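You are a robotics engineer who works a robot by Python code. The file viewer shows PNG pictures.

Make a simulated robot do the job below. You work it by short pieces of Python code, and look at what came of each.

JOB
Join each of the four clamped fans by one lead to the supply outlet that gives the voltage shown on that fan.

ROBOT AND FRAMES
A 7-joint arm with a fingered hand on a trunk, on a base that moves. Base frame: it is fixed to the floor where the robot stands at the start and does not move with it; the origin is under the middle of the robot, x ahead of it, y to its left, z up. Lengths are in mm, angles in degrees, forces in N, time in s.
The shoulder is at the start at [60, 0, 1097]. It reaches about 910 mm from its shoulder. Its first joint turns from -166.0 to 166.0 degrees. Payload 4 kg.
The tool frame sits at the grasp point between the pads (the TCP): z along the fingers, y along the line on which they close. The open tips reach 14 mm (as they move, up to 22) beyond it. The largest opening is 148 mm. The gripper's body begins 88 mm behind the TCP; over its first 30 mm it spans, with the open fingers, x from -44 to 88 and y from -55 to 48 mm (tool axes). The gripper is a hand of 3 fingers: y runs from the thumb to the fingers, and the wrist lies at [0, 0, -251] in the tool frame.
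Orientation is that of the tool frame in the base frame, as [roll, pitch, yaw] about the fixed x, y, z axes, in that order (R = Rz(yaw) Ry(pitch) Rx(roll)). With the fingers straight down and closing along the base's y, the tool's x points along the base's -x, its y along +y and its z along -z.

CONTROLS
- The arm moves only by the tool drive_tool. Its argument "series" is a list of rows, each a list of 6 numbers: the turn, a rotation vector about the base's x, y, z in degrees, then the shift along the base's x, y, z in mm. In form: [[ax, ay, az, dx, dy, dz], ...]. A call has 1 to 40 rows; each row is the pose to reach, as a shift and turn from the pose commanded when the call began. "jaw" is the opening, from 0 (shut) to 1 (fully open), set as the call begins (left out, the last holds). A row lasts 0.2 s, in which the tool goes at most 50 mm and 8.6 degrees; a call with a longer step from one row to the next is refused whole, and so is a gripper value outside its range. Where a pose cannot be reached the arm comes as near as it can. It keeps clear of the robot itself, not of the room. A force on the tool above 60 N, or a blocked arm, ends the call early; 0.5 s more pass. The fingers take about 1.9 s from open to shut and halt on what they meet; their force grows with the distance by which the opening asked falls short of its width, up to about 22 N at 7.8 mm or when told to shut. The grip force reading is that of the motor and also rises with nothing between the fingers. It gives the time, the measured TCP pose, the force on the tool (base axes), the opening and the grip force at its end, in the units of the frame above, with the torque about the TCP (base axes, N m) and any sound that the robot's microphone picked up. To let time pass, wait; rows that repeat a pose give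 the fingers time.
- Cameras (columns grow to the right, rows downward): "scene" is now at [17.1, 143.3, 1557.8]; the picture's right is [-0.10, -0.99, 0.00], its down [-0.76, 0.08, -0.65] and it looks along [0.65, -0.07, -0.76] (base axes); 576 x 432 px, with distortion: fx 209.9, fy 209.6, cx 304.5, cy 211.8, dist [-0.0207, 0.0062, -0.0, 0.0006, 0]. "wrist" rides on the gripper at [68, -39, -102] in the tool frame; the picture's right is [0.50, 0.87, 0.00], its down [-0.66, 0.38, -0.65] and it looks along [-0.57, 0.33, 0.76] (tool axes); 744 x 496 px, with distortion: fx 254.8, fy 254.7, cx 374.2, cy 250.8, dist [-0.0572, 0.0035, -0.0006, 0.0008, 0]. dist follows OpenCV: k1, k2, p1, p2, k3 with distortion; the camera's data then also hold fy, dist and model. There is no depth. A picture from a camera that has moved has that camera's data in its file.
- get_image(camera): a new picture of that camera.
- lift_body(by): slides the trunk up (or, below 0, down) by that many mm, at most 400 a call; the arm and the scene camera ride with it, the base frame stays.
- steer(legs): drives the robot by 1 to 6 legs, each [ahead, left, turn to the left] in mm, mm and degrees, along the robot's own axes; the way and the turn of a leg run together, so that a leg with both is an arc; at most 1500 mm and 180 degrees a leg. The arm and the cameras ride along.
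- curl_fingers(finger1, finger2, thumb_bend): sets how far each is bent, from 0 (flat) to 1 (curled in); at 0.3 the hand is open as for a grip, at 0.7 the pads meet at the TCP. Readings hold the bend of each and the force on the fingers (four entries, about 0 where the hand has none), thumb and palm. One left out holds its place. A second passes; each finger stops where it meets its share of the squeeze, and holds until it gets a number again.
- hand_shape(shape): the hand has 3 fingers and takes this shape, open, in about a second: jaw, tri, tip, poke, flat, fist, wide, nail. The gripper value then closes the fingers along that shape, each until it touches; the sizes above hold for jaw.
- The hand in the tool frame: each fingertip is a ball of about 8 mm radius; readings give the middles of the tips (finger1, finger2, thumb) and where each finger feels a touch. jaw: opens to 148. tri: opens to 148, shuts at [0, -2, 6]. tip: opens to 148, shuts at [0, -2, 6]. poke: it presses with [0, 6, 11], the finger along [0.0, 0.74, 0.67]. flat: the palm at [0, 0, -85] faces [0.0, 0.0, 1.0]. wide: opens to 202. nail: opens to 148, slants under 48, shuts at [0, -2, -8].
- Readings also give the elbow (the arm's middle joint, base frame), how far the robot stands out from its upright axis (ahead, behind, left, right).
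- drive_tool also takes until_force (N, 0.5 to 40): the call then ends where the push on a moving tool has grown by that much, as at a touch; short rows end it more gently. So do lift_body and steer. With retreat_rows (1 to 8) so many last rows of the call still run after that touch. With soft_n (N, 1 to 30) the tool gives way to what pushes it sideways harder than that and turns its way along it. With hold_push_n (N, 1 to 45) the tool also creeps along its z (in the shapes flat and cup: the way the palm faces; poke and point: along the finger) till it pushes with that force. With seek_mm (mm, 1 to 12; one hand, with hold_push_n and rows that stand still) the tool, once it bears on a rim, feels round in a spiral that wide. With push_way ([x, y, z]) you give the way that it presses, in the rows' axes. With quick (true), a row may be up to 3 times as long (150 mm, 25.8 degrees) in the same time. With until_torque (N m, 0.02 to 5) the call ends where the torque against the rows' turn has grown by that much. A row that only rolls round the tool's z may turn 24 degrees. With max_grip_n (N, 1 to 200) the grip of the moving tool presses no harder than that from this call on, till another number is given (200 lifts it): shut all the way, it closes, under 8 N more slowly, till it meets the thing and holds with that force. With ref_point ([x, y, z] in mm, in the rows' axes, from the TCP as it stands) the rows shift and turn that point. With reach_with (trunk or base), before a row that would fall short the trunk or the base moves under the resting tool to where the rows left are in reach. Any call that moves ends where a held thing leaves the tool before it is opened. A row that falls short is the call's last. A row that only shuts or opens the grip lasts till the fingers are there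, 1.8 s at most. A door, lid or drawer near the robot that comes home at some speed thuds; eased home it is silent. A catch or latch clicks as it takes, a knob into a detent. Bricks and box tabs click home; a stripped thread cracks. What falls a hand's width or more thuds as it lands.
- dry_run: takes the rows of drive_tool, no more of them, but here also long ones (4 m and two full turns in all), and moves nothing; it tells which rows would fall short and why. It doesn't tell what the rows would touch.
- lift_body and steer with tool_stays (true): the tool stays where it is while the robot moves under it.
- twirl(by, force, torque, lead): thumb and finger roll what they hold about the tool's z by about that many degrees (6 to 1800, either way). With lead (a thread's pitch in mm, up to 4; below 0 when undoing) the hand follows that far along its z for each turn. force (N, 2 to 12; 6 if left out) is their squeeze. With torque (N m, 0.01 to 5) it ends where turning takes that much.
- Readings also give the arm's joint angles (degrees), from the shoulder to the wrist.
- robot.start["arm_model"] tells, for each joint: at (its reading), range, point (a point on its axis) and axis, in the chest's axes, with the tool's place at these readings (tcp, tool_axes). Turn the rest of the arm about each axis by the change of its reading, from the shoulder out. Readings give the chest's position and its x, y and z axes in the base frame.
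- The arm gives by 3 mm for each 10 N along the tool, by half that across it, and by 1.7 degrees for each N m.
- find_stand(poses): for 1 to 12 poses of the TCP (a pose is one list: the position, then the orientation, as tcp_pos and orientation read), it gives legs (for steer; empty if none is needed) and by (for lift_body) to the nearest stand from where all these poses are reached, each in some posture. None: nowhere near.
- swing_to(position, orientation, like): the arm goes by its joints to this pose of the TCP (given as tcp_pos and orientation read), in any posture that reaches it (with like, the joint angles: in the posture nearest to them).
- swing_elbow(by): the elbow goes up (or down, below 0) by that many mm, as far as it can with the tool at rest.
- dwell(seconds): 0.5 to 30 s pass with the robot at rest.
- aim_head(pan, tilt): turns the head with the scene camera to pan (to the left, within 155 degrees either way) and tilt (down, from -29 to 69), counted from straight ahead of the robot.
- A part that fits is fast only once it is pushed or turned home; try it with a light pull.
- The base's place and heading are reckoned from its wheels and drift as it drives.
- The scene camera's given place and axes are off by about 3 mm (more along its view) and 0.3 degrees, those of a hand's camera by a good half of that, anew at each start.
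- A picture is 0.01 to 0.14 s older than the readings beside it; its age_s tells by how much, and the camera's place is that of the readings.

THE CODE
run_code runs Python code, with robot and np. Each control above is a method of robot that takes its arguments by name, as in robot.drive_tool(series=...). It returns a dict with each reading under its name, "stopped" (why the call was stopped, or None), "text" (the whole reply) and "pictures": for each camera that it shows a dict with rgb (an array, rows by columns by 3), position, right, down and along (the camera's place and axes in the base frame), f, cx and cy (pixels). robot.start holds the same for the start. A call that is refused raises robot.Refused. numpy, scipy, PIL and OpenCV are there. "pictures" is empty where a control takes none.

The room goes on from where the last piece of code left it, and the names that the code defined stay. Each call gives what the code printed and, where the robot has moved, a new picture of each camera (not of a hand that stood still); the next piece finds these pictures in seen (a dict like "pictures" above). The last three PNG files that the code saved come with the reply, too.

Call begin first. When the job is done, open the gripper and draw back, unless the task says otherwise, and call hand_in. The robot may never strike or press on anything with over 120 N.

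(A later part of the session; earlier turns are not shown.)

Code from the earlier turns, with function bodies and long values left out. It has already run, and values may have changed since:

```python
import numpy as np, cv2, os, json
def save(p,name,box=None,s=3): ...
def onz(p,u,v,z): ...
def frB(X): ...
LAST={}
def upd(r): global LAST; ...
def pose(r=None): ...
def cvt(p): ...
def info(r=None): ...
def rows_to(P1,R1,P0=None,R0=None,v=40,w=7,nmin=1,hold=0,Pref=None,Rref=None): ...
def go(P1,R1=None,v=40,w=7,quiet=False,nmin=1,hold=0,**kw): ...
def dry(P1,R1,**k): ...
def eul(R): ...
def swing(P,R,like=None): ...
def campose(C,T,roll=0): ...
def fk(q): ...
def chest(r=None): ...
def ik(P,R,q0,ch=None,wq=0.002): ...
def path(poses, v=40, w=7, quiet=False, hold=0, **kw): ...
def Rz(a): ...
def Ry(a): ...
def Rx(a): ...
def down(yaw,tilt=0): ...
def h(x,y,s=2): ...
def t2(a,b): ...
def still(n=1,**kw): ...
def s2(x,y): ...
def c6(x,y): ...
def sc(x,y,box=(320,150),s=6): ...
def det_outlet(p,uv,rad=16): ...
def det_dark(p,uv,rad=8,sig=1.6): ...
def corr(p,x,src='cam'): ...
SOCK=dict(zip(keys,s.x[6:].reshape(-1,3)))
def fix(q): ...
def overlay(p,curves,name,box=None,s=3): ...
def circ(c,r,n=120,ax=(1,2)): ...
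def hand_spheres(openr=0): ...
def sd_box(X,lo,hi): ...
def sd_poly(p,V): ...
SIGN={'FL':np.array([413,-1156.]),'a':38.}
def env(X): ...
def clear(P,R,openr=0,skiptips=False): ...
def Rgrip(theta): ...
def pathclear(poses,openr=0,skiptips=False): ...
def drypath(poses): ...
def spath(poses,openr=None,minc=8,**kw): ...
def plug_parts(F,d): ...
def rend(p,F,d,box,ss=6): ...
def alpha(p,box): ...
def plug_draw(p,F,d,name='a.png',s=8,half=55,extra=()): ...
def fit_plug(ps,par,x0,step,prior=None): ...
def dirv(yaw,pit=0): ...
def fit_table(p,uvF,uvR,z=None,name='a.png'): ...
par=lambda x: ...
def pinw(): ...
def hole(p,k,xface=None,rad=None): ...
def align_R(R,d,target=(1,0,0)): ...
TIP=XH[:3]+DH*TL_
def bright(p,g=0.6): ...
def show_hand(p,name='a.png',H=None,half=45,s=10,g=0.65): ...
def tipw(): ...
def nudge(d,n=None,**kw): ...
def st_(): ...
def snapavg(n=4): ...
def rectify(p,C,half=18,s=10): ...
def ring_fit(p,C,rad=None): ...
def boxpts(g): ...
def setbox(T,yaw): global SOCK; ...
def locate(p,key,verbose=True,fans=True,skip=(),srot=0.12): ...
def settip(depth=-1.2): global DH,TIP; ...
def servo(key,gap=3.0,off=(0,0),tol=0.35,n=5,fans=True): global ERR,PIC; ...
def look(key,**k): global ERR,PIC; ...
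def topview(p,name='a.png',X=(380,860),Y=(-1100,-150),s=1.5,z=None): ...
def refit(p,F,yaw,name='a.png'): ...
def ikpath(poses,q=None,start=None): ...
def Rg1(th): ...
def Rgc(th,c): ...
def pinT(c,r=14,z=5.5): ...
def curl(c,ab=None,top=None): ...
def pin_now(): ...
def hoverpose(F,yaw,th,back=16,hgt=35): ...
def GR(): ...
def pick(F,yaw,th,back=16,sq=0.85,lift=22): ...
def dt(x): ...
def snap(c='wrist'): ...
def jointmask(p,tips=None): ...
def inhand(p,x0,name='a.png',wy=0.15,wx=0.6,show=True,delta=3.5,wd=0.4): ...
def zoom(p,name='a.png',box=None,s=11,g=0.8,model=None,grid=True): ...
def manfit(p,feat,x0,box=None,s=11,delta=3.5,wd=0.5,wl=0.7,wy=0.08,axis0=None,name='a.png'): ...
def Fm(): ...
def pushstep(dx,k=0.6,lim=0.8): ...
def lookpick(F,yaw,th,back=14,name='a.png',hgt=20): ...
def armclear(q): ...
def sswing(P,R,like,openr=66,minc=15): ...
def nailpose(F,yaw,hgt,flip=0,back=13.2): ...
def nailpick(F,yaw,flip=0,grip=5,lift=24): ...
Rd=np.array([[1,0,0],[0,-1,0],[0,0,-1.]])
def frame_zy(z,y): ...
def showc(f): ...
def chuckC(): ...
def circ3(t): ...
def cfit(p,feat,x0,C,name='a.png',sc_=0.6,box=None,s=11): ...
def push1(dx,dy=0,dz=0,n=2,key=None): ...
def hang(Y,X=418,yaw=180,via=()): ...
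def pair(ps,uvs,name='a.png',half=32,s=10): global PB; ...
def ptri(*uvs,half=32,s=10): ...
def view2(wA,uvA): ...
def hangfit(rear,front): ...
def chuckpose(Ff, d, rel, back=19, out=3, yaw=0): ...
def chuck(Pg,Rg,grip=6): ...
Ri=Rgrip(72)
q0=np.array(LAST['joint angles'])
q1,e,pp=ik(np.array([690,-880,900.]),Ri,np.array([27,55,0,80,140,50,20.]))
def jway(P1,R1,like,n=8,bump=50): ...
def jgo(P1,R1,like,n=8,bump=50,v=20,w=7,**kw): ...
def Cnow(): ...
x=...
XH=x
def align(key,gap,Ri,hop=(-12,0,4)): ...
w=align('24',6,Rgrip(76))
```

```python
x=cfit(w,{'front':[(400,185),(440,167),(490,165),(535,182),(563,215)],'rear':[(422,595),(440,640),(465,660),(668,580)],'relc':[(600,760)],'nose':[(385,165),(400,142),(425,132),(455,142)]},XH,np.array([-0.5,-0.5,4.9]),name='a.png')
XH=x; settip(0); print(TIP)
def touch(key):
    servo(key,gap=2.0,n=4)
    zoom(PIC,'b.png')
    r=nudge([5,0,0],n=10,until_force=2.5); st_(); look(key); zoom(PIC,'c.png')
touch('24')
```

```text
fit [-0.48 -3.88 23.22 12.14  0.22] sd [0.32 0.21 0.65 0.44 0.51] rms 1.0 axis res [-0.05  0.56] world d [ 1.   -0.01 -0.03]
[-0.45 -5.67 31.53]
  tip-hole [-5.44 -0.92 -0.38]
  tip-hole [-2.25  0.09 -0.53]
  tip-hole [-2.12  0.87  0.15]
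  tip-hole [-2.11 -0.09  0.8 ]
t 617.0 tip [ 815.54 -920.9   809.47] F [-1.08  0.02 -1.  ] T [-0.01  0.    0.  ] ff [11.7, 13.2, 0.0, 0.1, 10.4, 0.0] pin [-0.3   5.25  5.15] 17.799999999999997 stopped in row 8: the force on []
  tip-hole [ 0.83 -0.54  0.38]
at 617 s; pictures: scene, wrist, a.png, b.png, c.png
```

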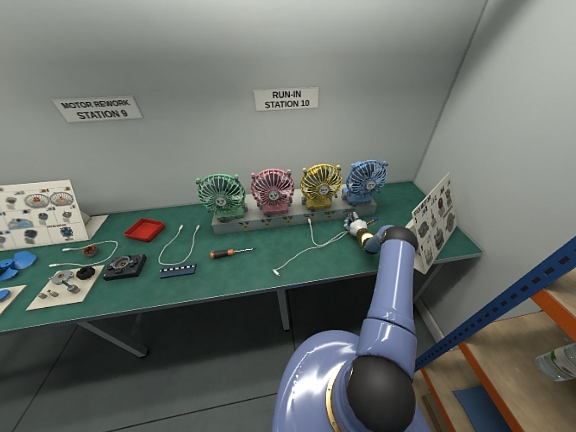

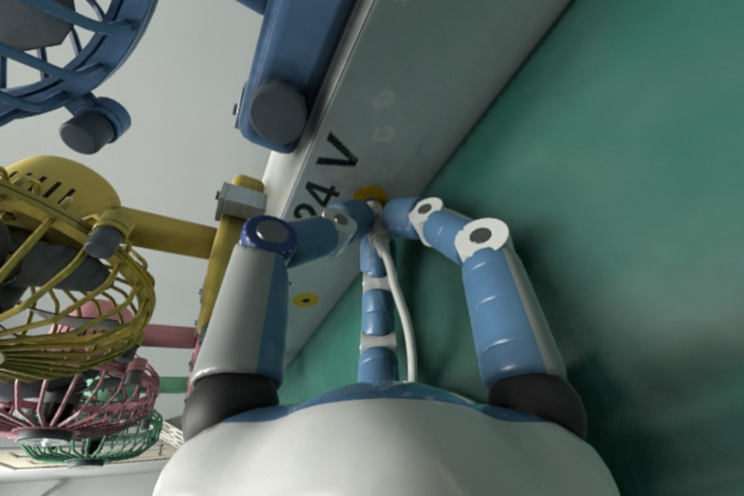

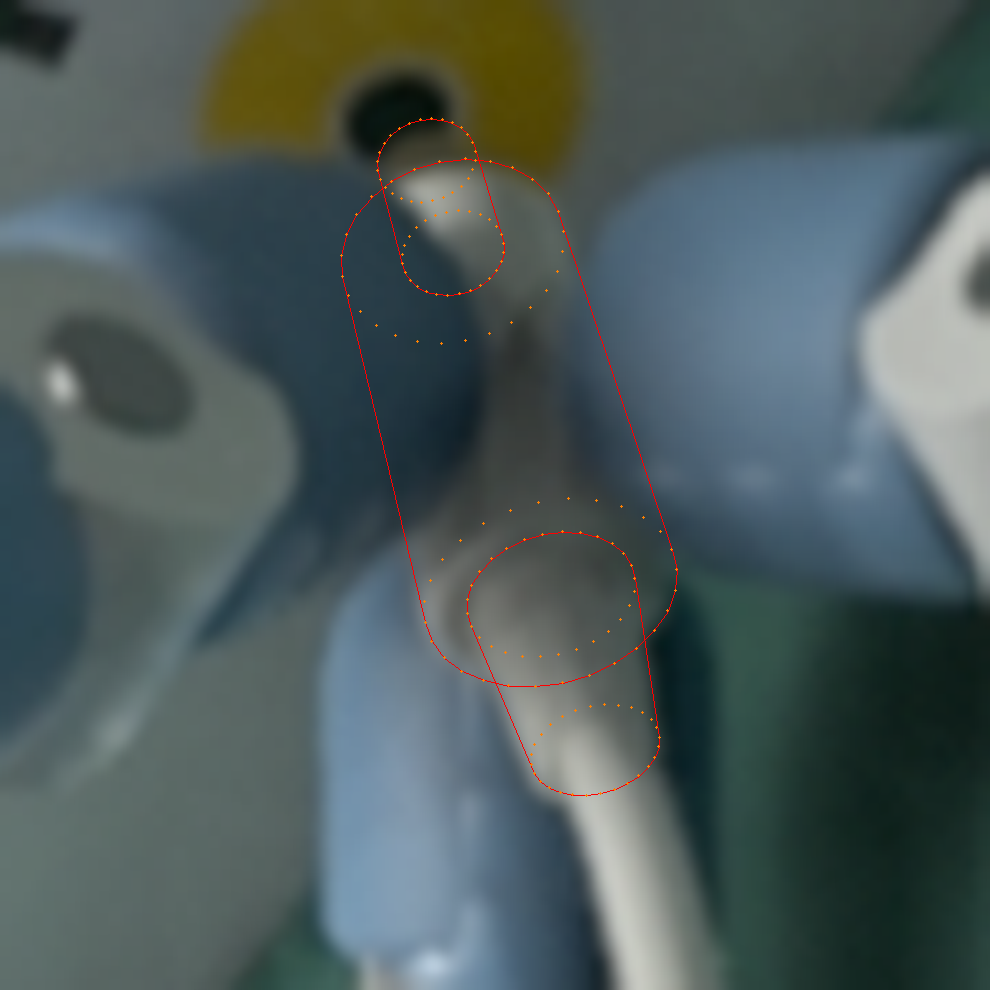

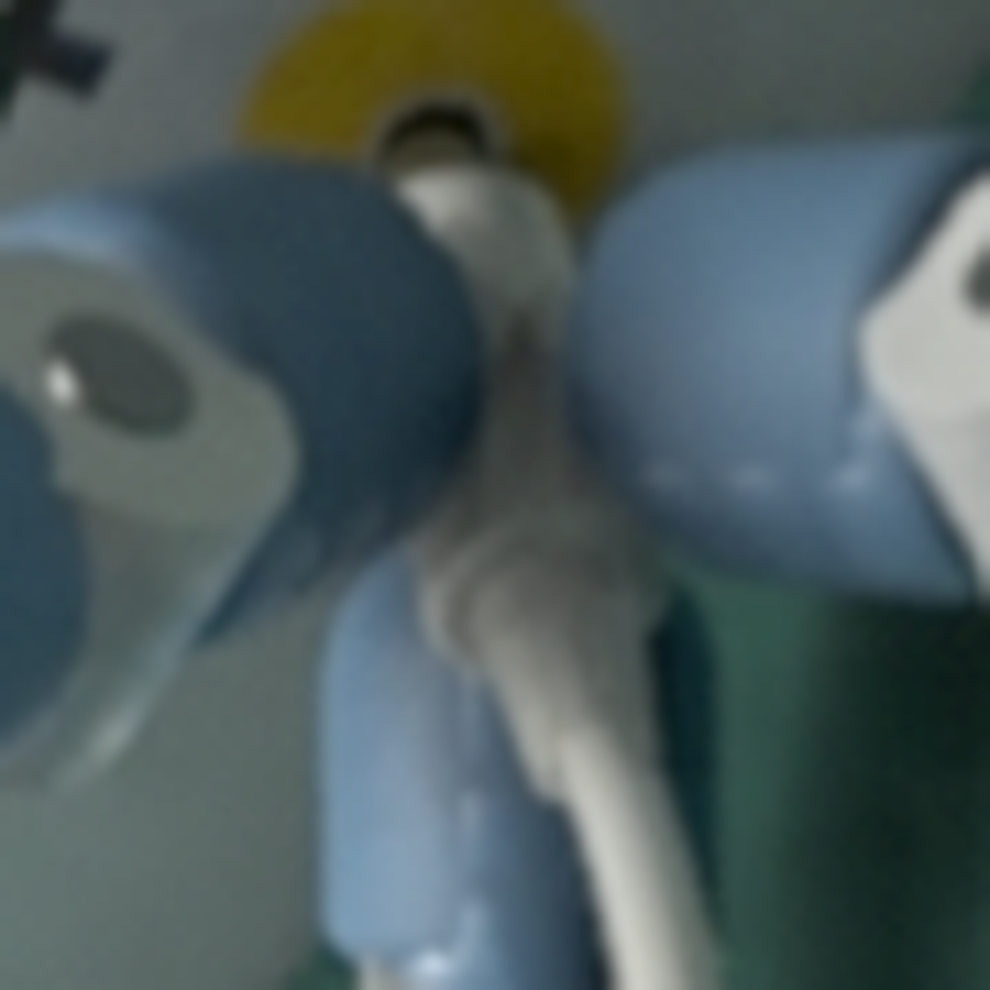

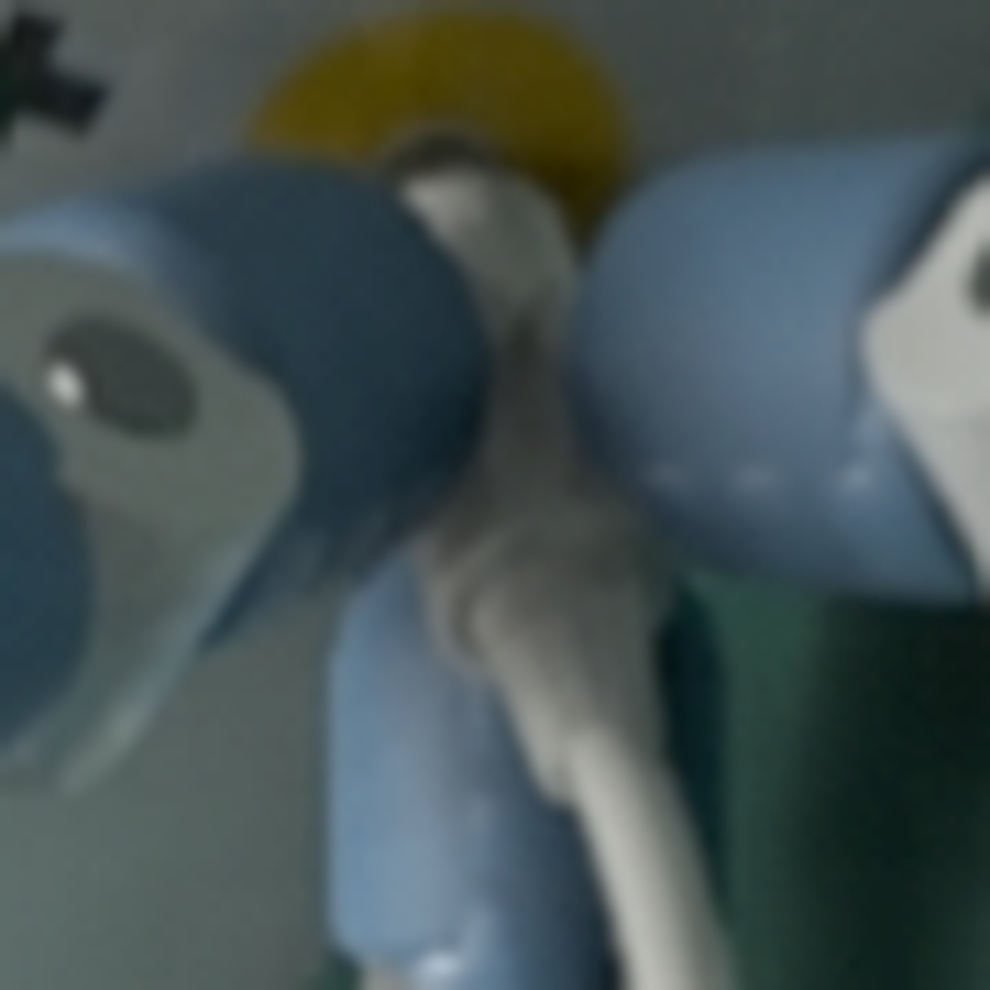

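```python
def push2(dx,dy=0,dz=0,n=2,key=None):
    r=nudge([dx,dy,dz],n=n)
    r2=robot.dwell(seconds=0.5); upd(r2)
    hd=r.get('heard') or r2.get('heard')
    e=''
    if key:
        p_=snapavg(2); H=locate(p_,key,verbose=False); H=H[0] if isinstance(H,tuple) else H
        e=(p_['tcp']+p_['R']@TIP-H).round(1); globals()['PIC']=p_
    print('F',Fm().round(1),'depth',e,'ff',LAST['finger forces'][:2],LAST['finger forces'][4],r['stopped'] or '',hd or '')
    return Fm(),hd
def pushhome(key,lim=15,nmax=14,step=1.5):
    snapd=False; F=Fm()
    for i in range(nmax):
        lat=np.clip(0.3*F[1:]*(np.abs(F[1:])>0.9),-0.5,0.5) if i else (0,0)
        F,hd=push2(step,lat[0],lat[1],key=key)
        snapd=snapd or bool(hd)
        if F[0]<-(13 if snapd else lim): break
    zoom(PIC,'c.png'); return snapd
ok=pushhome('24'); print(ok)
```

```text
F [-3.   0.7 -0.2] depth [ 1.3 -0.7  0.5] ff [11.9, 13.6] 10.2  
F [-4.2  0.4  0.2] depth [ 1.9 -0.6  0.4] ff [12.2, 13.6] 10.6  
F [-5.   0.3  0.5] depth [ 3.  -0.3 -0.1] ff [12.4, 13.9] 11.3  
F [-6.8 -0.2  0.7] depth [ 3.9 -0.5 -0. ] ff [12.6, 14.6] 11.9  
F [-9.  -0.   0.9] depth [ 4.8 -0.7 -0.2] ff [12.8, 14.7] 12.6  
F [-10.4   0.4   0.4] depth [ 5.3 -0.9  0.3] ff [13.0, 15.1] 12.0  
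F [-7.7 -0.5  0.2] depth [ 8.4 -0.2 -0.1] ff [13.2, 14.9] 12.1  snap
F [-7.9  0.1  0.5] depth [ 9.6 -0.4 -0.1] ff [13.2, 14.9] 11.7  
F [-10.4  -0.3  -1. ] depth [10.  -0.3 -0.2] ff [14.1, 15.7] 10.7  
F [-14.4  -0.2   0.8] depth [10.7 -0.1  0.1] ff [14.3, 15.8] 13.4  
True
at 628 s; pictures: scene, wrist, c.png
```

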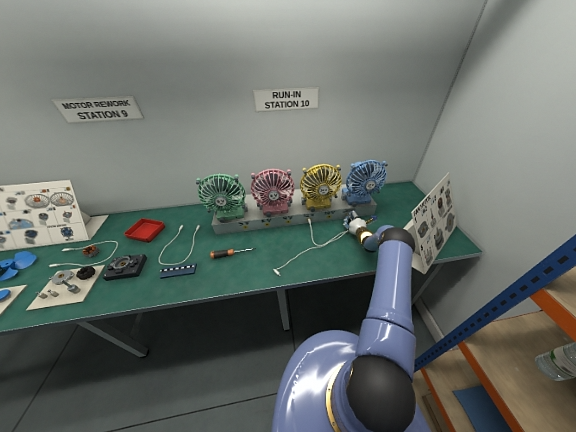

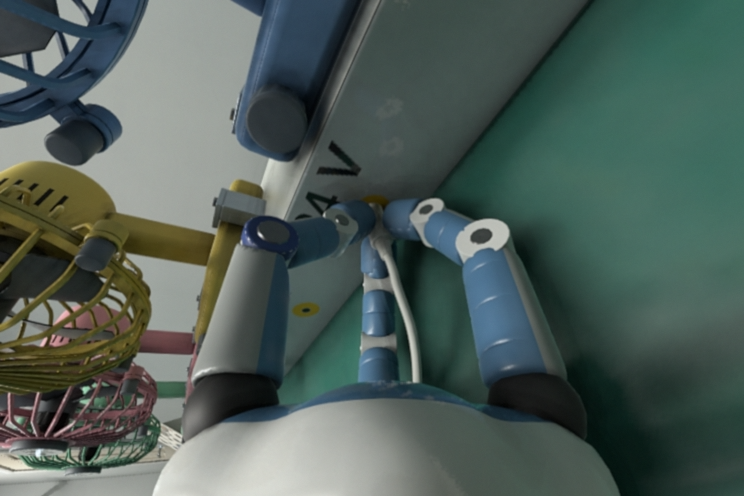

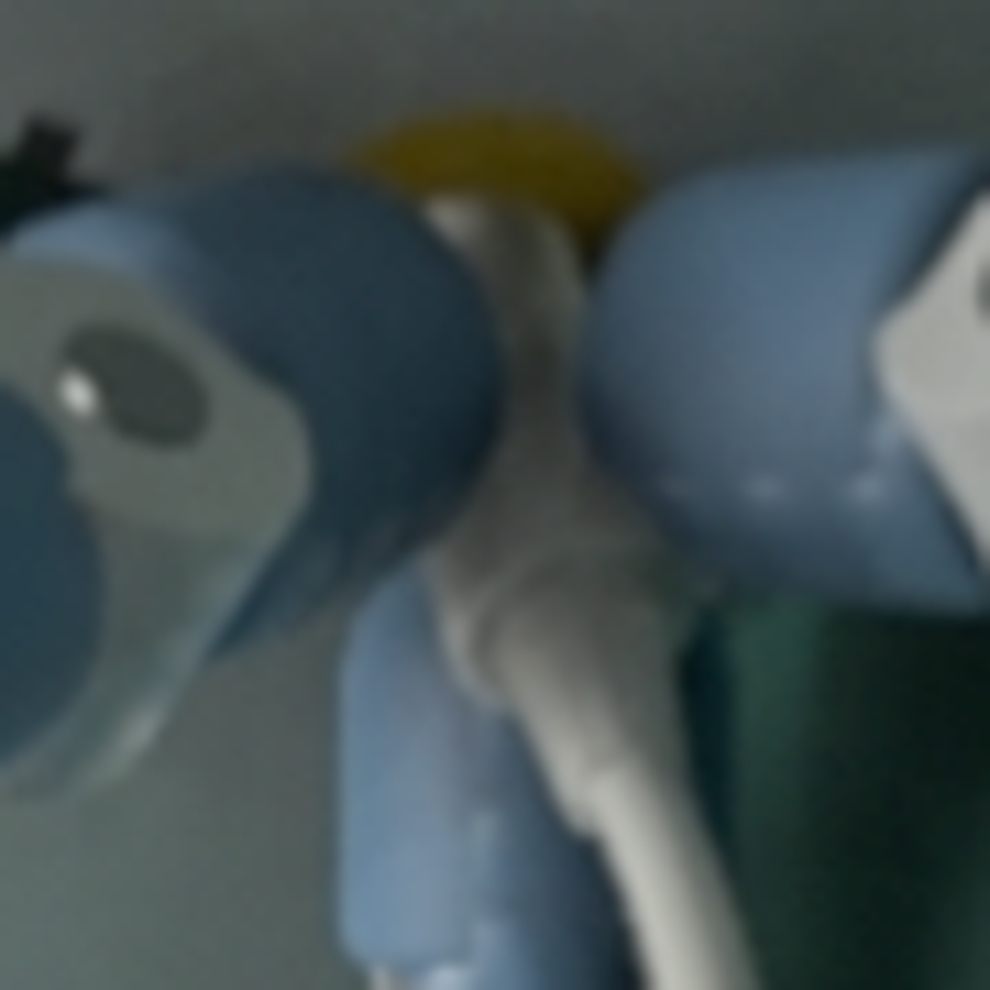

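```python
def letgo(key,back=(-28,0,2),up=(-50,0,40),jaw=0.17):
    F,_=push2(-4,n=3)
    for i in range(9):
        if F[0]>1.6: break
        F,_=push2(-1.0)
    push2(0.0,key=key)
    F,_=push2(1.5)
    still(4,jaw=jaw)
    P,R=pose()
    r=go(P+np.array(back),R,v=5,quiet=True)
    if r['stopped']: print(r['stopped']); r=go(P+np.array(back),R,v=5,quiet=True)
    r=go(P+np.array(up),R,v=6,until_force=4)
letgo('24')
r=spath([(np.array([660,-900,930.]),Rgrip(55))],v=15)
w=snapavg(2); save(w,'w.png',s=2)
p=snap('scene'); save(p,'sc.png',box=(240,150,440,310),s=5)
```

```text
F [-7.2 -1.1 -0.2] depth  ff [13.2, 14.7] 11.7  
F [-4.4 -1.3  0.5] depth  ff [12.7, 14.0] 11.3  
F [-3.9 -1.1 -0.2] depth  ff [12.4, 13.7] 10.8  
F [-2.  -2.2 -0.2] depth  ff [12.2, 12.7] 10.5  
F [ 0.9 -1.6 -1.6] depth  ff [11.7, 12.9] 9.6  
F [ 3.7 -1.2 -0.2] depth  ff [11.0, 11.8] 9.9  
F [ 3.9 -1.6 -0.4] depth [ 9.4  1.9 -0.9] ff [11.2, 12.0] 9.6  
F [-0.3 -1.3  0.5] depth  ff [12.0, 12.6] 11.3  
t 642.5 stop None P [ 741.5  -920.52  851.6 ] x [-0. -1.  0.] y [-0.24 -0.   -0.97] z [ 0.97 -0.   -0.24]
  F [ 0.88  0.28 -1.  ] T [ 0.    0.01 -0.01] w 25.9 gf 0.0 ff [0.0, 0.0, 0.0, 0.1, 0.0, 0.0] tips [[16.8, 9.7, 4.6], [-18.1, 9.5, 5.9], [-0.7, -20.3, 5.7]]
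  q [37.3, 70.3, 10.7, 85.9, 141.2, 50.7, 6.8] elbow [ 332.43 -869.22 1188.5 ] base [   9.27 -676.15] 0.2 chest z 1108.5 []
clear {}
t 644.6 stop None P [ 660.45 -900.52  930.4 ] x [ 0. -1. -0.] y [-0.57 -0.   -0.82] z [ 0.82  0.   -0.57]
  F [-0.47  0.42 -0.1 ] T [0. 0. 0.] w 25.9 gf 0.2 ff [0.0, 0.0, 0.1, 0.0, 0.0, 0.1] tips [[16.8, 9.7, 4.6], [-18.1, 9.5, 5.9], [-0.7, -20.3, 5.7]]
  q [40.2, 42.9, 12.5, 107.3, 130.7, 26.2, 20.4] elbow [ 265.75 -833.6  1329.4 ] base [   9.27 -676.15] 0.2 chest z 1108.5 []
at 645 s; pictures: scene, wrist, w.png, sc.png
```

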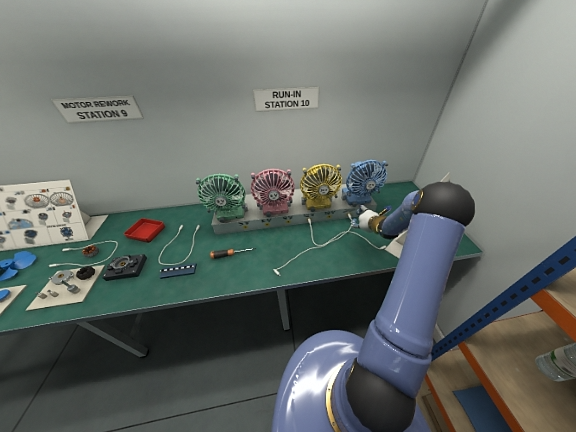

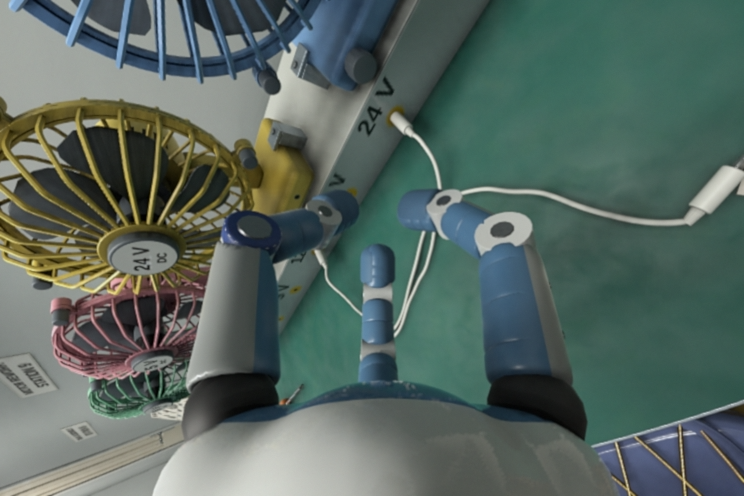

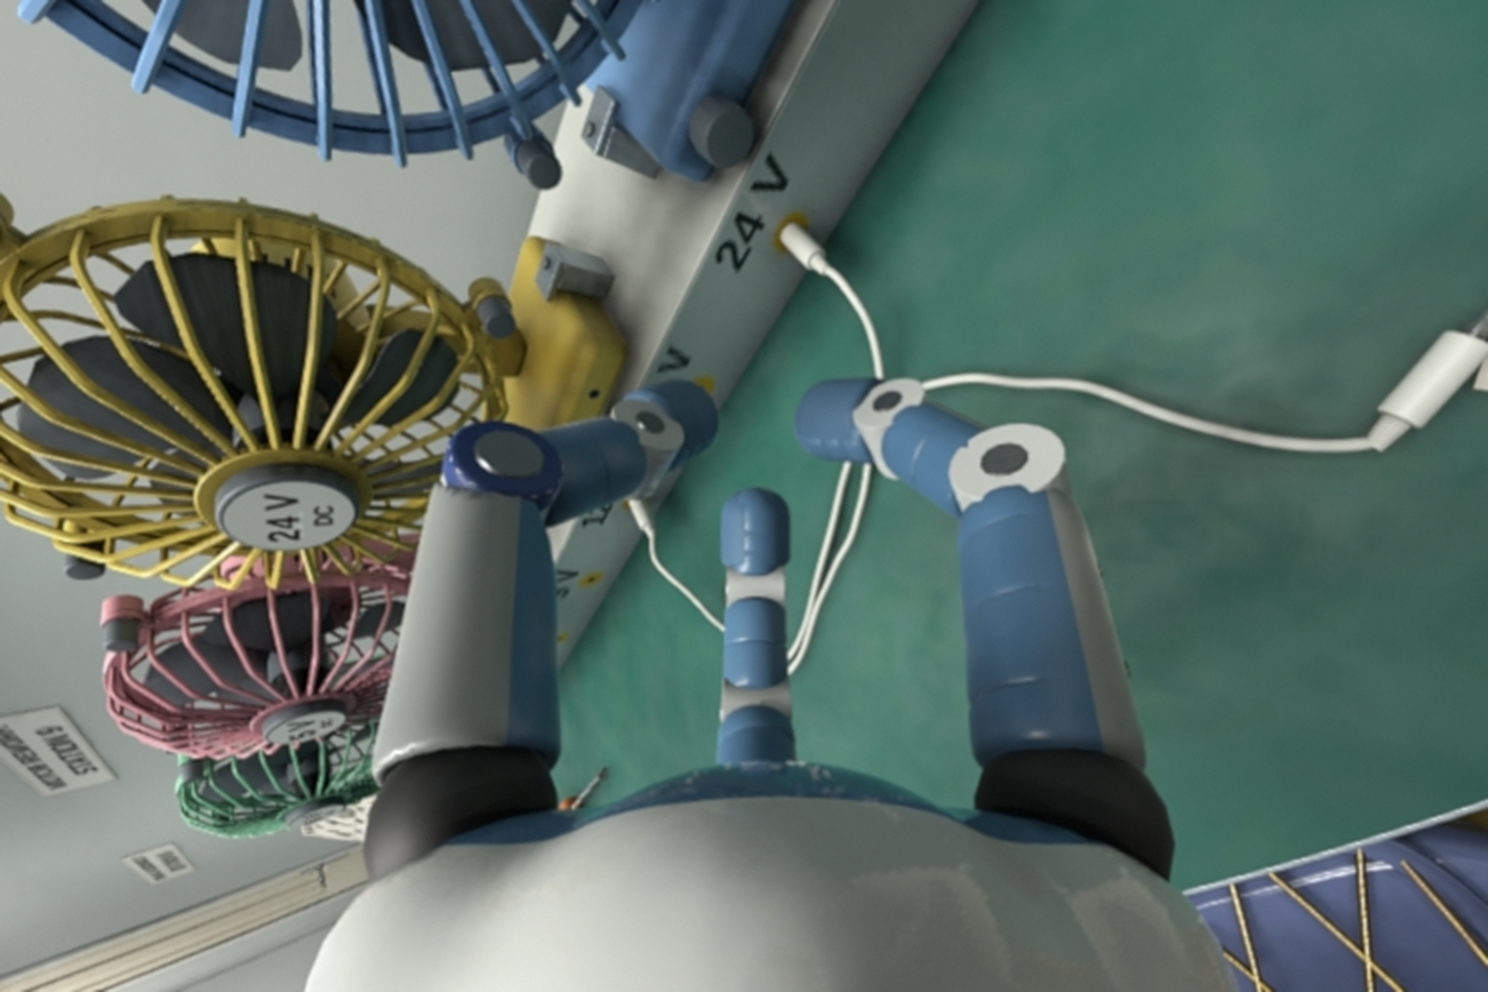

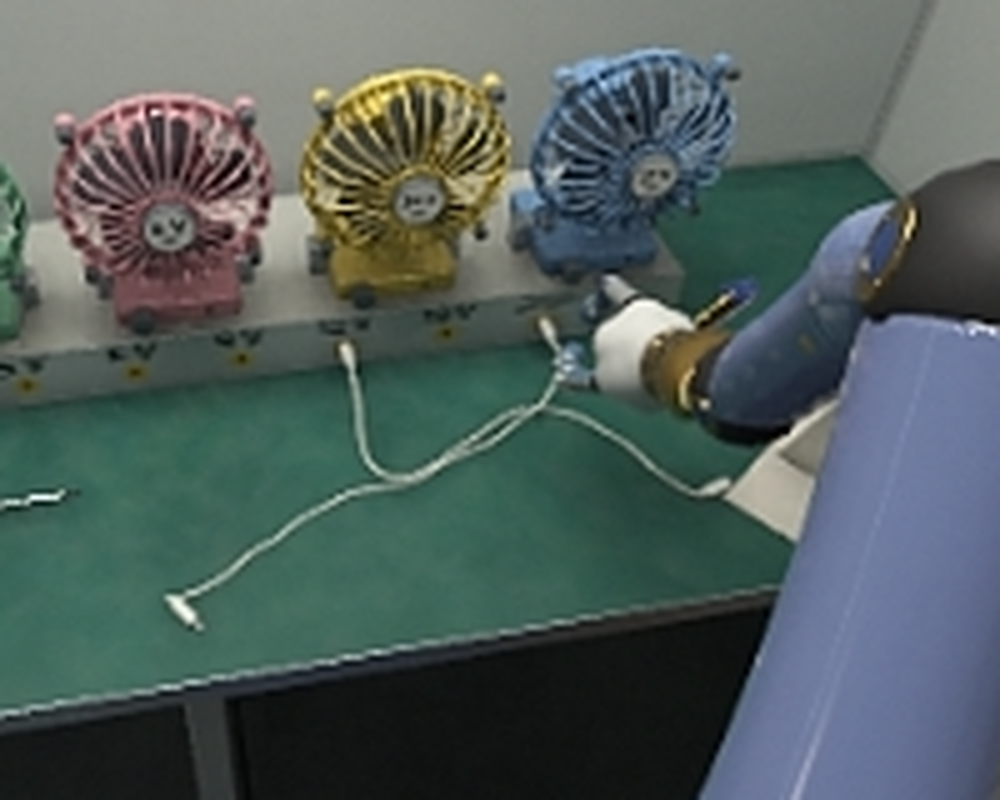

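```python
Fa=onz(w,736,172,786); Ra=onz(w,700,207,786); ya=np.degrees(np.arctan2(*(Fa-Ra)[1::-1])); print(Fa,Ra,ya)
print('card corner',onz(p,240+727/5,150+497/5,782),onz(w,737,193,782))
for fl in (0,1):
    for hg in (0,60):
        P_,R_=nailpose(Fa,ya,hg,fl); print(fl,P_,clear(P_,R_,openr=8))
showc(env)
```

```text
[  584.37 -1029.28   786.  ] [  580.41 -1005.61   786.  ] -80.48196427338077
card corner [  574.54 -1024.71   782.  ] [  574.82 -1022.45   782.  ]
0 [  577.26 -1017.09   780.  ] {'bench': -13.5, 'sign': -25.5}
0 [  577.26 -1017.09   840.  ] {'bench': 46.5, 'sign': -15.9}
1 [  587.12 -1015.44   780.  ] {'bench': -13.5, 'sign': 3.6}
1 [  587.12 -1015.44   840.  ] {'bench': 46.5, 'sign': 11.2}
env ('X', 'o', 'bx', 'g', 'f', 'k', 's', 'c', 'sy', 'sz', 'a', 'd', 'b', 'w', 'l', 's2', 'dl') ('sd_box', 'ZT', 'SOCK', 'append', 'sd_poly', 'np', 'c_', 'hypot', 'linalg', 'norm', 'min', 'SIGN', 'radians', 'array', 'sin', 'cos', 'maximum', 'minimum') [None, (472, -1490, 730), 1095, 1500, 'bench', '18', 0, '24', 1, 150, 1050, '5', 'Y', 2, 14, 'box', 'GPYB', (0, 30, 149), ((-58, -32), (150, -32), (150, 50), (20, 101), (-8, 101), (-23, 96), (-46, 71), (-58, 32)), (-1, 1), -8, 78, ('axis',), 11, (0, -25, -14), (130, 85, 16), (-6, 70, 2), 'guard', 'foot', 'a', 'FL', ((0, 0), (195, 0), (152, 265)), 425, 'sign', (-700, -1500, 0), (192, -1100, 1800), 'shelf', 1093, 'wall']
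at 645 s; pictures: none, as the robot has not moved
```

```python
SIGN['FL']=np.array([421.,-1143.5])
pts=np.array([onz(w,u,v,782) for u,v in [(690,222),(650,222),(600,212),(570,202),(540,193),(490,189),(465,192)]]); print(pts)
Q=(pts[2]+pts[3])/2; dq=pts[2]-pts[3]; yq=np.degrees(np.arctan2(dq[1],dq[0])); print(Q,yq)
for fl in (0,1):
    P_,R_=nailpose(Q,yq,0,fl,back=0); print(fl,P_,R_[:,0],clear(P_,R_,openr=8))
    for q0 in ([35,50,10,90,0,40,-100],[35,50,10,90,0,40,100]):
        q,e,pp=ik(P_,R_,np.array(q0,float)); print(q.round(),round(e,2),armclear(q)[0])
```

```text
[[ 576.38 -996.98  782.  ]
 [ 589.87 -983.42  782.  ]
 [ 614.52 -969.03  782.  ]
 [ 633.72 -961.39  782.  ]
 [ 654.65 -952.43  782.  ]
 [ 688.8  -928.14  782.  ]
 [ 705.73 -910.33  782.  ]]
[ 624.12 -965.21  782.  ] -158.2896085321981
0 [ 622.27 -960.56  780.  ] [-0.93 -0.37  0.  ] {'bench': -13.5, 'sign': -5.0}
[  32.   73.   11.   50.  -12.   58. -134.] 0.0 {'sign_arm': 54.4}
[ -3.  87. -71.  72.  90.  70. 172.] 44.36 {}
1 [ 625.97 -969.85  780.  ] [0.93 0.37 0.  ] {'bench': -13.5, 'sign': 21.3}
[ 22.  75. -16.  46.  18.  60.  33.] 0.0 {'sign_arm': 54.3}
[ 33.  75.  13.  46. -15.  60.  46.] 0.0 {'sign_arm': 47.2}
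at 645 s; pictures: none, as the robot has not moved
```

```python
Pq,Rq=nailpose(Q,yq,0,1,back=0)
r=spath([(np.array([640,-860,930.]),Rgrip(50))],v=15,quiet=True)
jgo([630,-900,880],Rq,[22,55,-10,70,18,55,33],bump=20)
upd(robot.hand_shape(shape='nail')); still(8,jaw=0.25)
r=spath([(Pq+np.array([0,0,35]),Rq)],v=10,openr=10)
w=snapavg(2); save(w,'w.png',s=2)
```

```text
clear {}
clear {'guard': 54.6}
q [32.3, 46.3, 9.4, 87.2, 64.4, 37.2, 35.9] 
clear {}
q [13.7, 59.4, -16.3, 60.7, 15.7, 61.9, 38.7] 
clear {'bench': 21.5, 'sign': 26.1}
t 658.9 stop None P [ 624.5  -972.05  816.8 ] x [ 0.93  0.37 -0.  ] y [ 0.37 -0.93 -0.01] z [-0.01  0.01 -1.  ]
  F [-0.24 -0.55 -0.1 ] T [-0.01 -0.01 -0.03] w 37.4 gf 0.0 ff [0.0, 0.0, 0.0, 0.0, 0.0, 0.0] tips [[22.8, 12.5, -7.6], [-22.3, 13.3, -8.2], [0.4, -25.6, -8.0]]
  q [22.5, 71.7, -15.1, 46.5, 16.3, 63.8, 33.3] elbow [ 369.79 -811.44 1180.  ] base [   9.27 -676.15] 0.2 chest z 1108.5 []
at 659 s; pictures: scene, wrist, w.png
```

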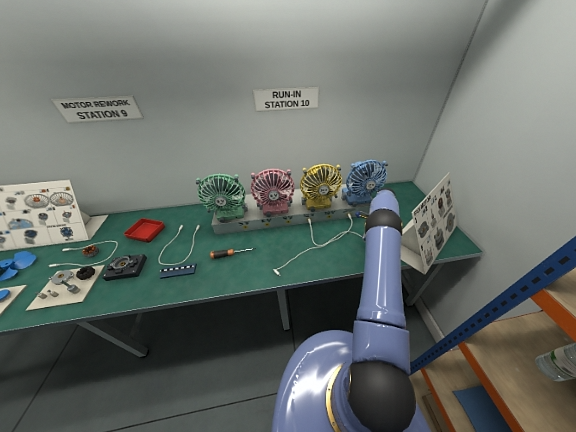

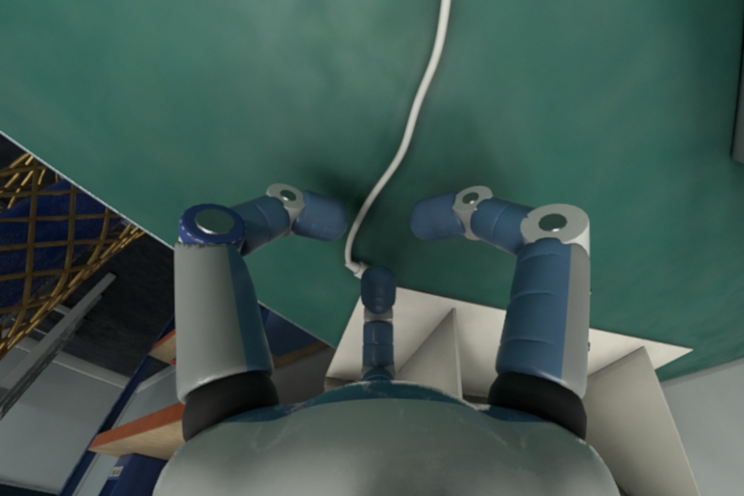

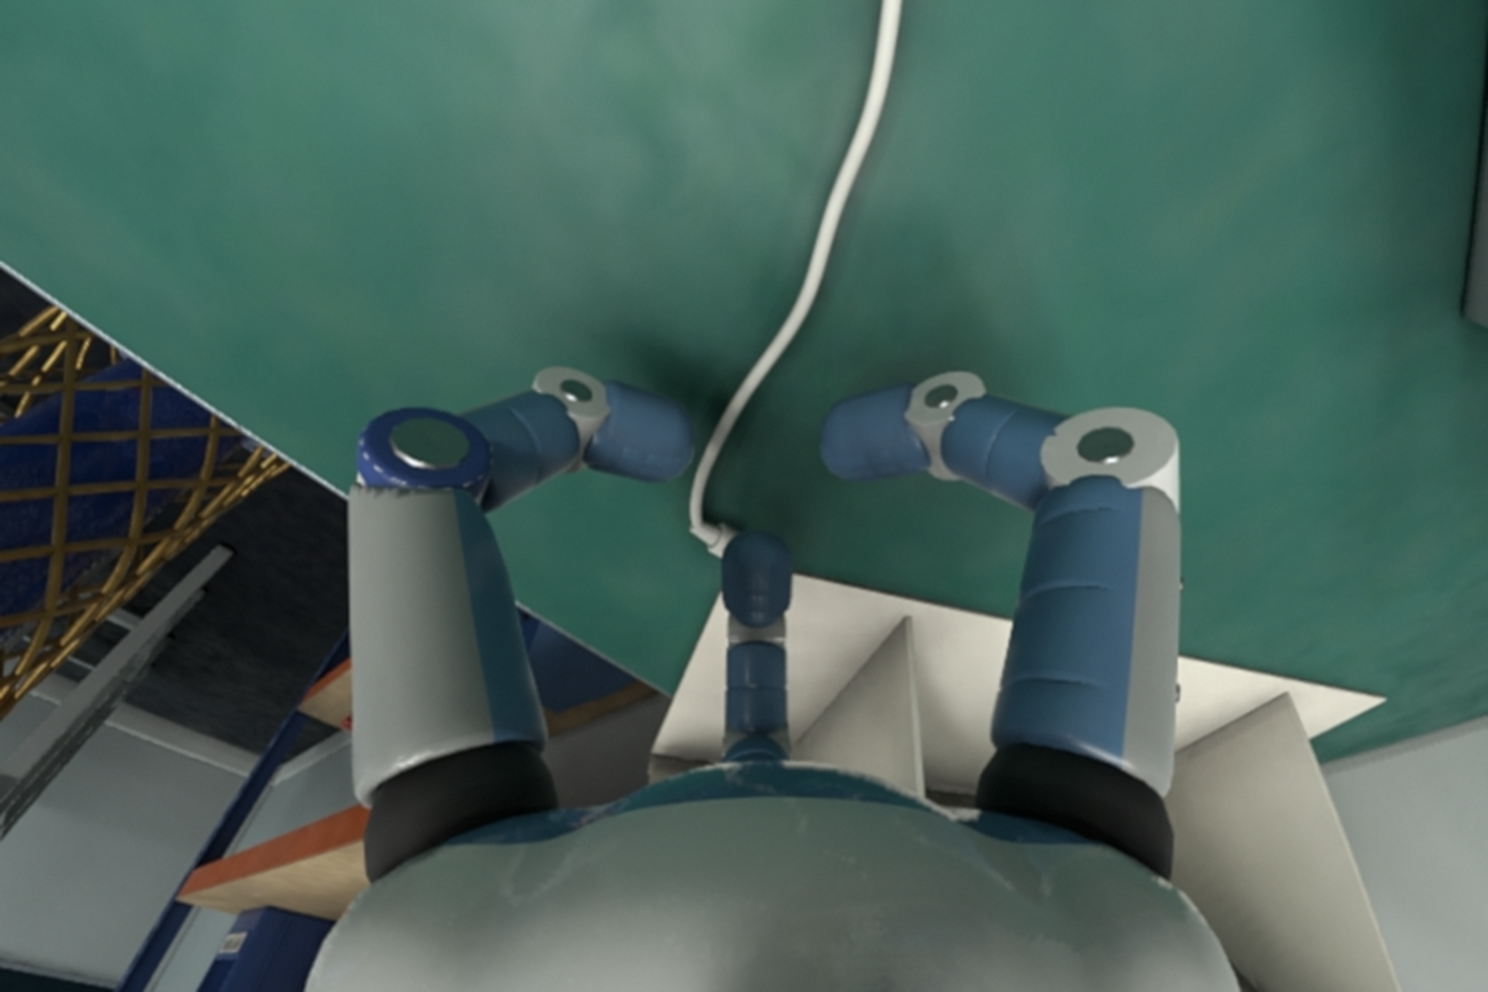

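```python
pts=np.array([onz(w,u,v,782) for u,v in [(349,250),(360,216),(380,186),(403,152)]]); print(pts)
Q=(pts[1]+pts[2])/2; dq=pts[1]-pts[2]; yq=np.degrees(np.arctan2(dq[1],dq[0])); print(Q,yq)
Q=Q+np.array([0.37,-0.93,0])*(-1.5)
nailpick(Q+13.2*dirv(yq),yq,flip=1,lift=14)
w=snapavg(2); zoom(w,'b.png',box=(300,160,450,310),s=6)
```

```text
[[ 583.46 -991.72  782.  ]
 [ 608.49 -974.35  782.  ]
 [ 631.61 -965.44  782.  ]
 [ 653.89 -956.95  782.  ]]
[ 620.05 -969.9   782.  ] -158.9070971032103
t 663.6 stop stopped in row 13: the force on the tool changed by as much as was asked; the commanded pose now lies on the row's line, as far along as the tool got P [ 620.67 -973.14  780.  ] x [ 0.93  0.36 -0.  ] y [ 0.36 -0.93  0.  ] z [ 0. -0. -1.]
  F [ 0.66 -0.5   1.3 ] T [-0.   -0.01  0.01] w 25.5 gf 0.0 ff [0.1, 0.4, 0.0, 0.0, 0.5, 0.0] tips [[18.2, 9.7, -8.1], [-18.4, 10.3, -8.1], [0.1, -20.1, -7.9]]
  q [22.5, 74.5, -14.9, 47.6, 16.7, 59.4, 33.9] elbow [ 372.66 -810.06 1165.3 ] base [   9.27 -676.15] 0.2 chest z 1108.5 [('touch', [None, [-16.8, 8.7, -0.4], [-0.1, -20.4, 0.5]])]
down [ 620.67 -973.14  780.  ] [0.1, 0.4, 0.0, 0.0, 0.5, 0.0]
t 665.4 stop None P [ 621.59 -973.53  780.1 ] x [0.93 0.36 0.  ] y [ 0.36 -0.93  0.  ] z [ 0. -0. -1.]
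  F [-0.31 -0.74  1.  ] T [ 0.01  0.02 -0.04] w 0.1 gf 4.9 ff [0.8, 0.3, 0.0, 0.0, 0.0, 0.0] tips [[8.5, 4.7, -7.3], [-7.3, 4.7, -7.8], [-0.3, -7.7, -7.7]]
  q [22.4, 74.4, -14.9, 47.6, 16.7, 59.4, 33.9] elbow [ 372.66 -810.06 1165.3 ] base [   9.27 -676.15] 0.2 chest z 1108.4 [('touch', [[8.1, 5.3, 0.2], None, None])]
t 666.2 stop None P [ 621.3  -973.19  793.6 ] x [0.93 0.36 0.  ] y [ 0.36 -0.93  0.  ] z [ 0. -0. -1.]
  F [ 1.01 -0.43 -0.8 ] T [-0.01 -0.01  0.01] w 0.0 gf 5.0 ff [0.1, 0.0, 0.0, 0.1, 0.0, 0.0] tips [[8.5, 4.7, -7.3], [-7.3, 4.7, -7.8], [-0.3, -7.7, -7.7]]
  q [22.2, 72.6, -15.0, 48.9, 16.5, 59.9, 33.8] elbow [ 369.12 -809.2  1176.  ] base [   9.27 -676.15] 0.2 chest z 1108.5 []
at 666 s; pictures: scene, wrist, b.png
```

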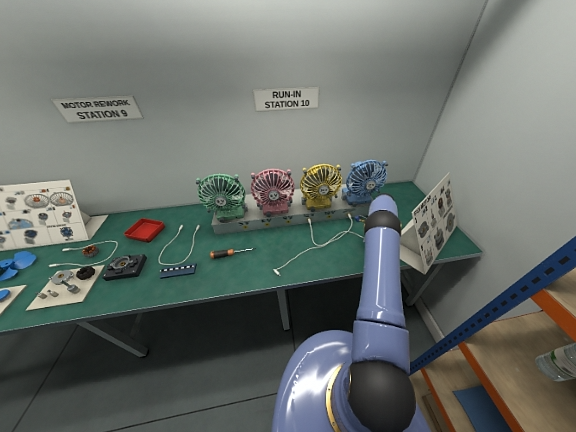

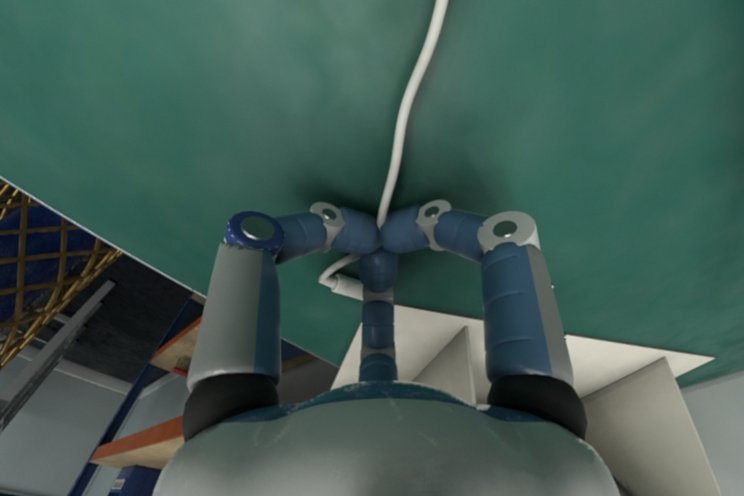

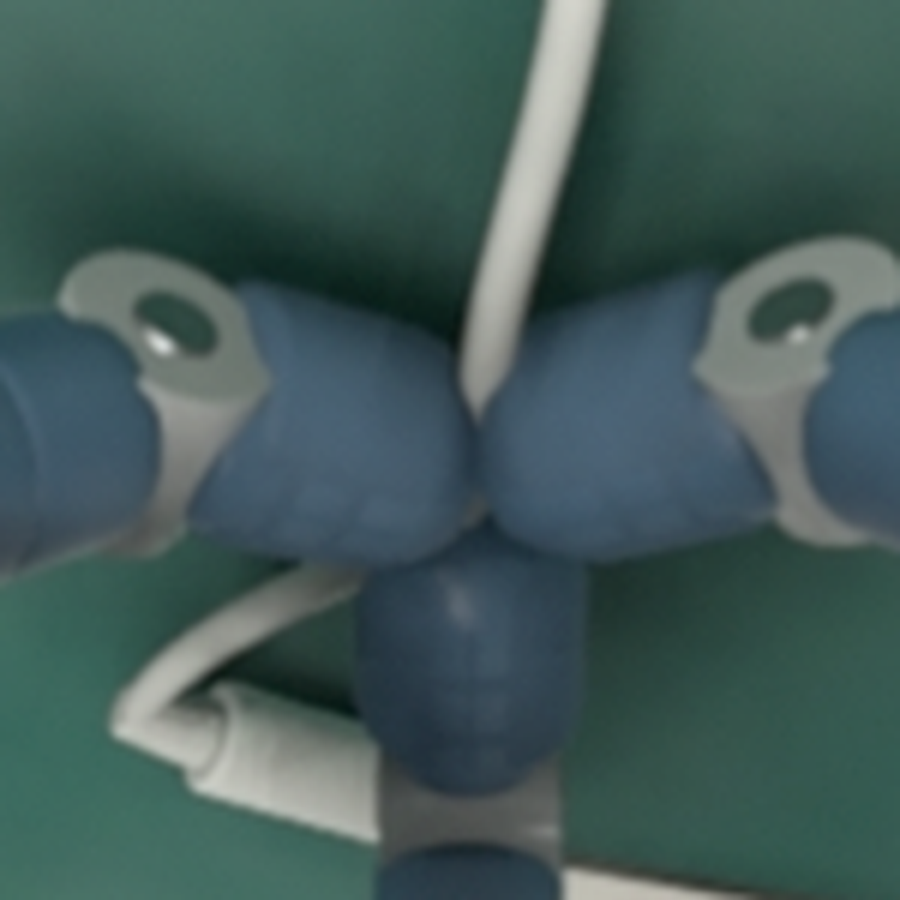

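```python
r=nudge([-3,30,0],n=6); info()
w=snapavg(2); zoom(w,'b.png',box=(300,160,450,310),s=6)
```

```text
t 668.0 stop None P [ 617.84 -942.03  793.6 ] x [0.93 0.36 0.  ] y [ 0.36 -0.93  0.  ] z [ 0. -0. -1.]
  F [0.17 0.14 1.2 ] T [ 0.02 -0.02  0.  ] w 0.0 gf 5.1 ff [0.0, 0.0, 0.1, 0.0, 0.1, 0.1] tips [[8.5, 4.7, -7.3], [-8.0, 4.1, -8.3], [-0.3, -7.7, -7.7]]
  q [19.0, 68.9, -14.9, 56.8, 16.7, 55.9, 35.1] elbow [ 374.41 -790.15 1198.2 ] base [   9.27 -676.15] 0.2 chest z 1108.5 []
at 668 s; pictures: scene, wrist, b.png
```

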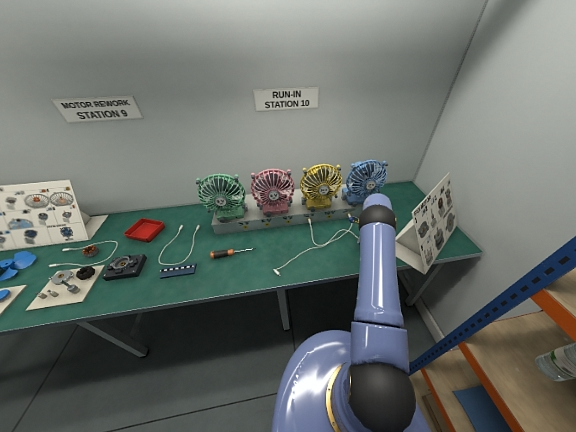

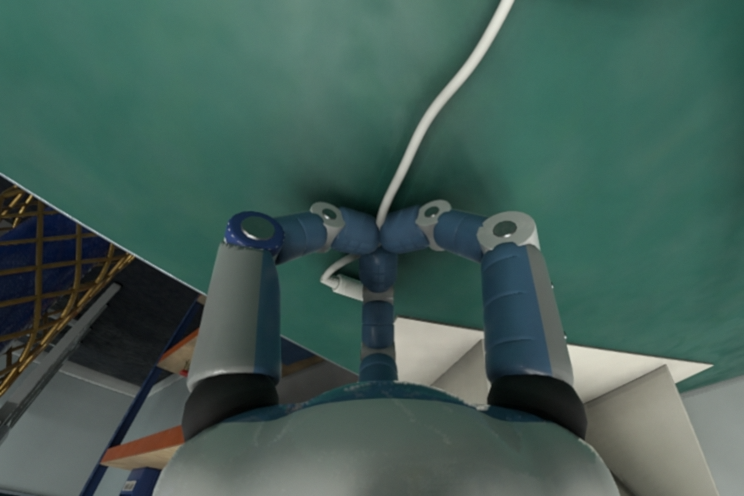

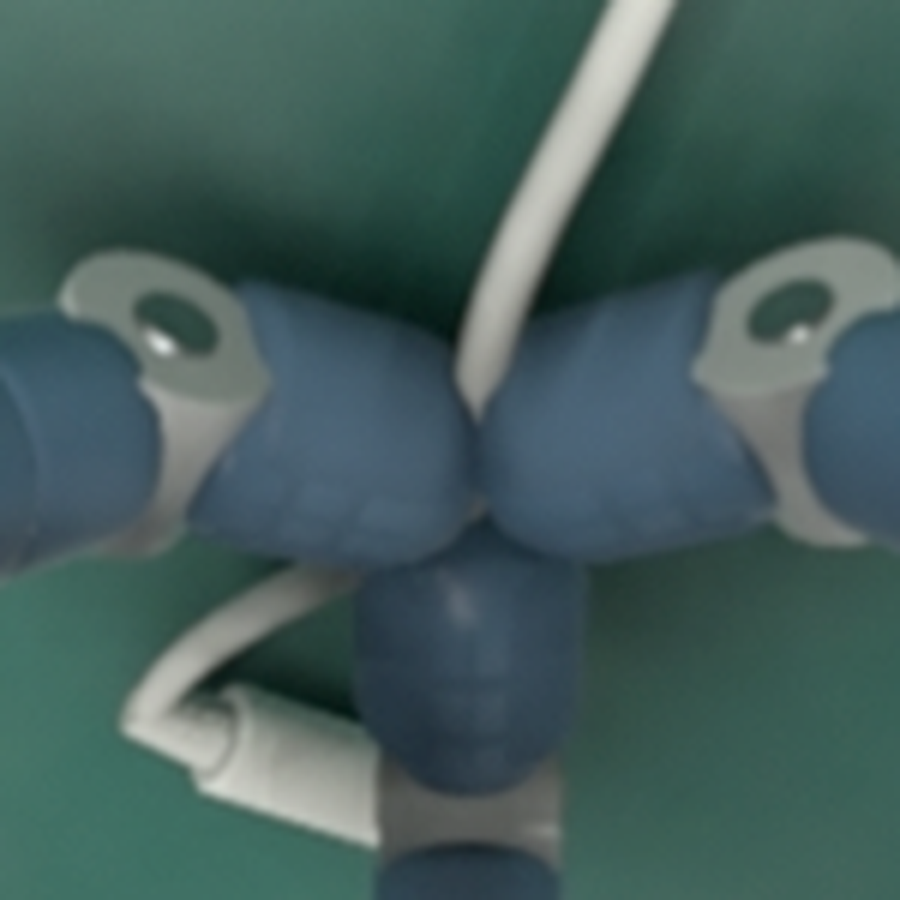

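```python
P,R=pose()
r=spath([(np.array([605,-915,835.]),R),(np.array([540,-880,850.]),Rz(8)@Rd),(np.array([470,-865,830.]),Rz(0)@Rd),(np.array([464,-865,788.]),Rz(0)@Rd)],v=10,w=4,minc=-10)
w=snapavg(2); save(w,'w.png',s=2)
```

```text
clear {'bench': -5.5, 'sign': 53.8}
t 673.8 stop None P [ 465.27 -866.19  787.1 ] x [ 1.    0.01 -0.  ] y [ 0.01 -1.    0.  ] z [-0. -0. -1.]
  F [ 0.16  0.37 -0.2 ] T [-0.01  0.01 -0.02] w 0.0 gf 4.8 ff [0.0, 0.1, 0.0, 0.0, 0.0, 0.0] tips [[7.8, 3.9, -6.7], [-8.0, 4.1, -8.3], [-0.3, -7.7, -7.7]]
  q [13.2, 47.6, -15.5, 108.1, 25.0, 27.5, 43.6] elbow [ 328.9  -748.01 1305.7 ] base [   9.27 -676.15] 0.2 chest z 1108.5 []
at 674 s; pictures: scene, wrist, w.png
```

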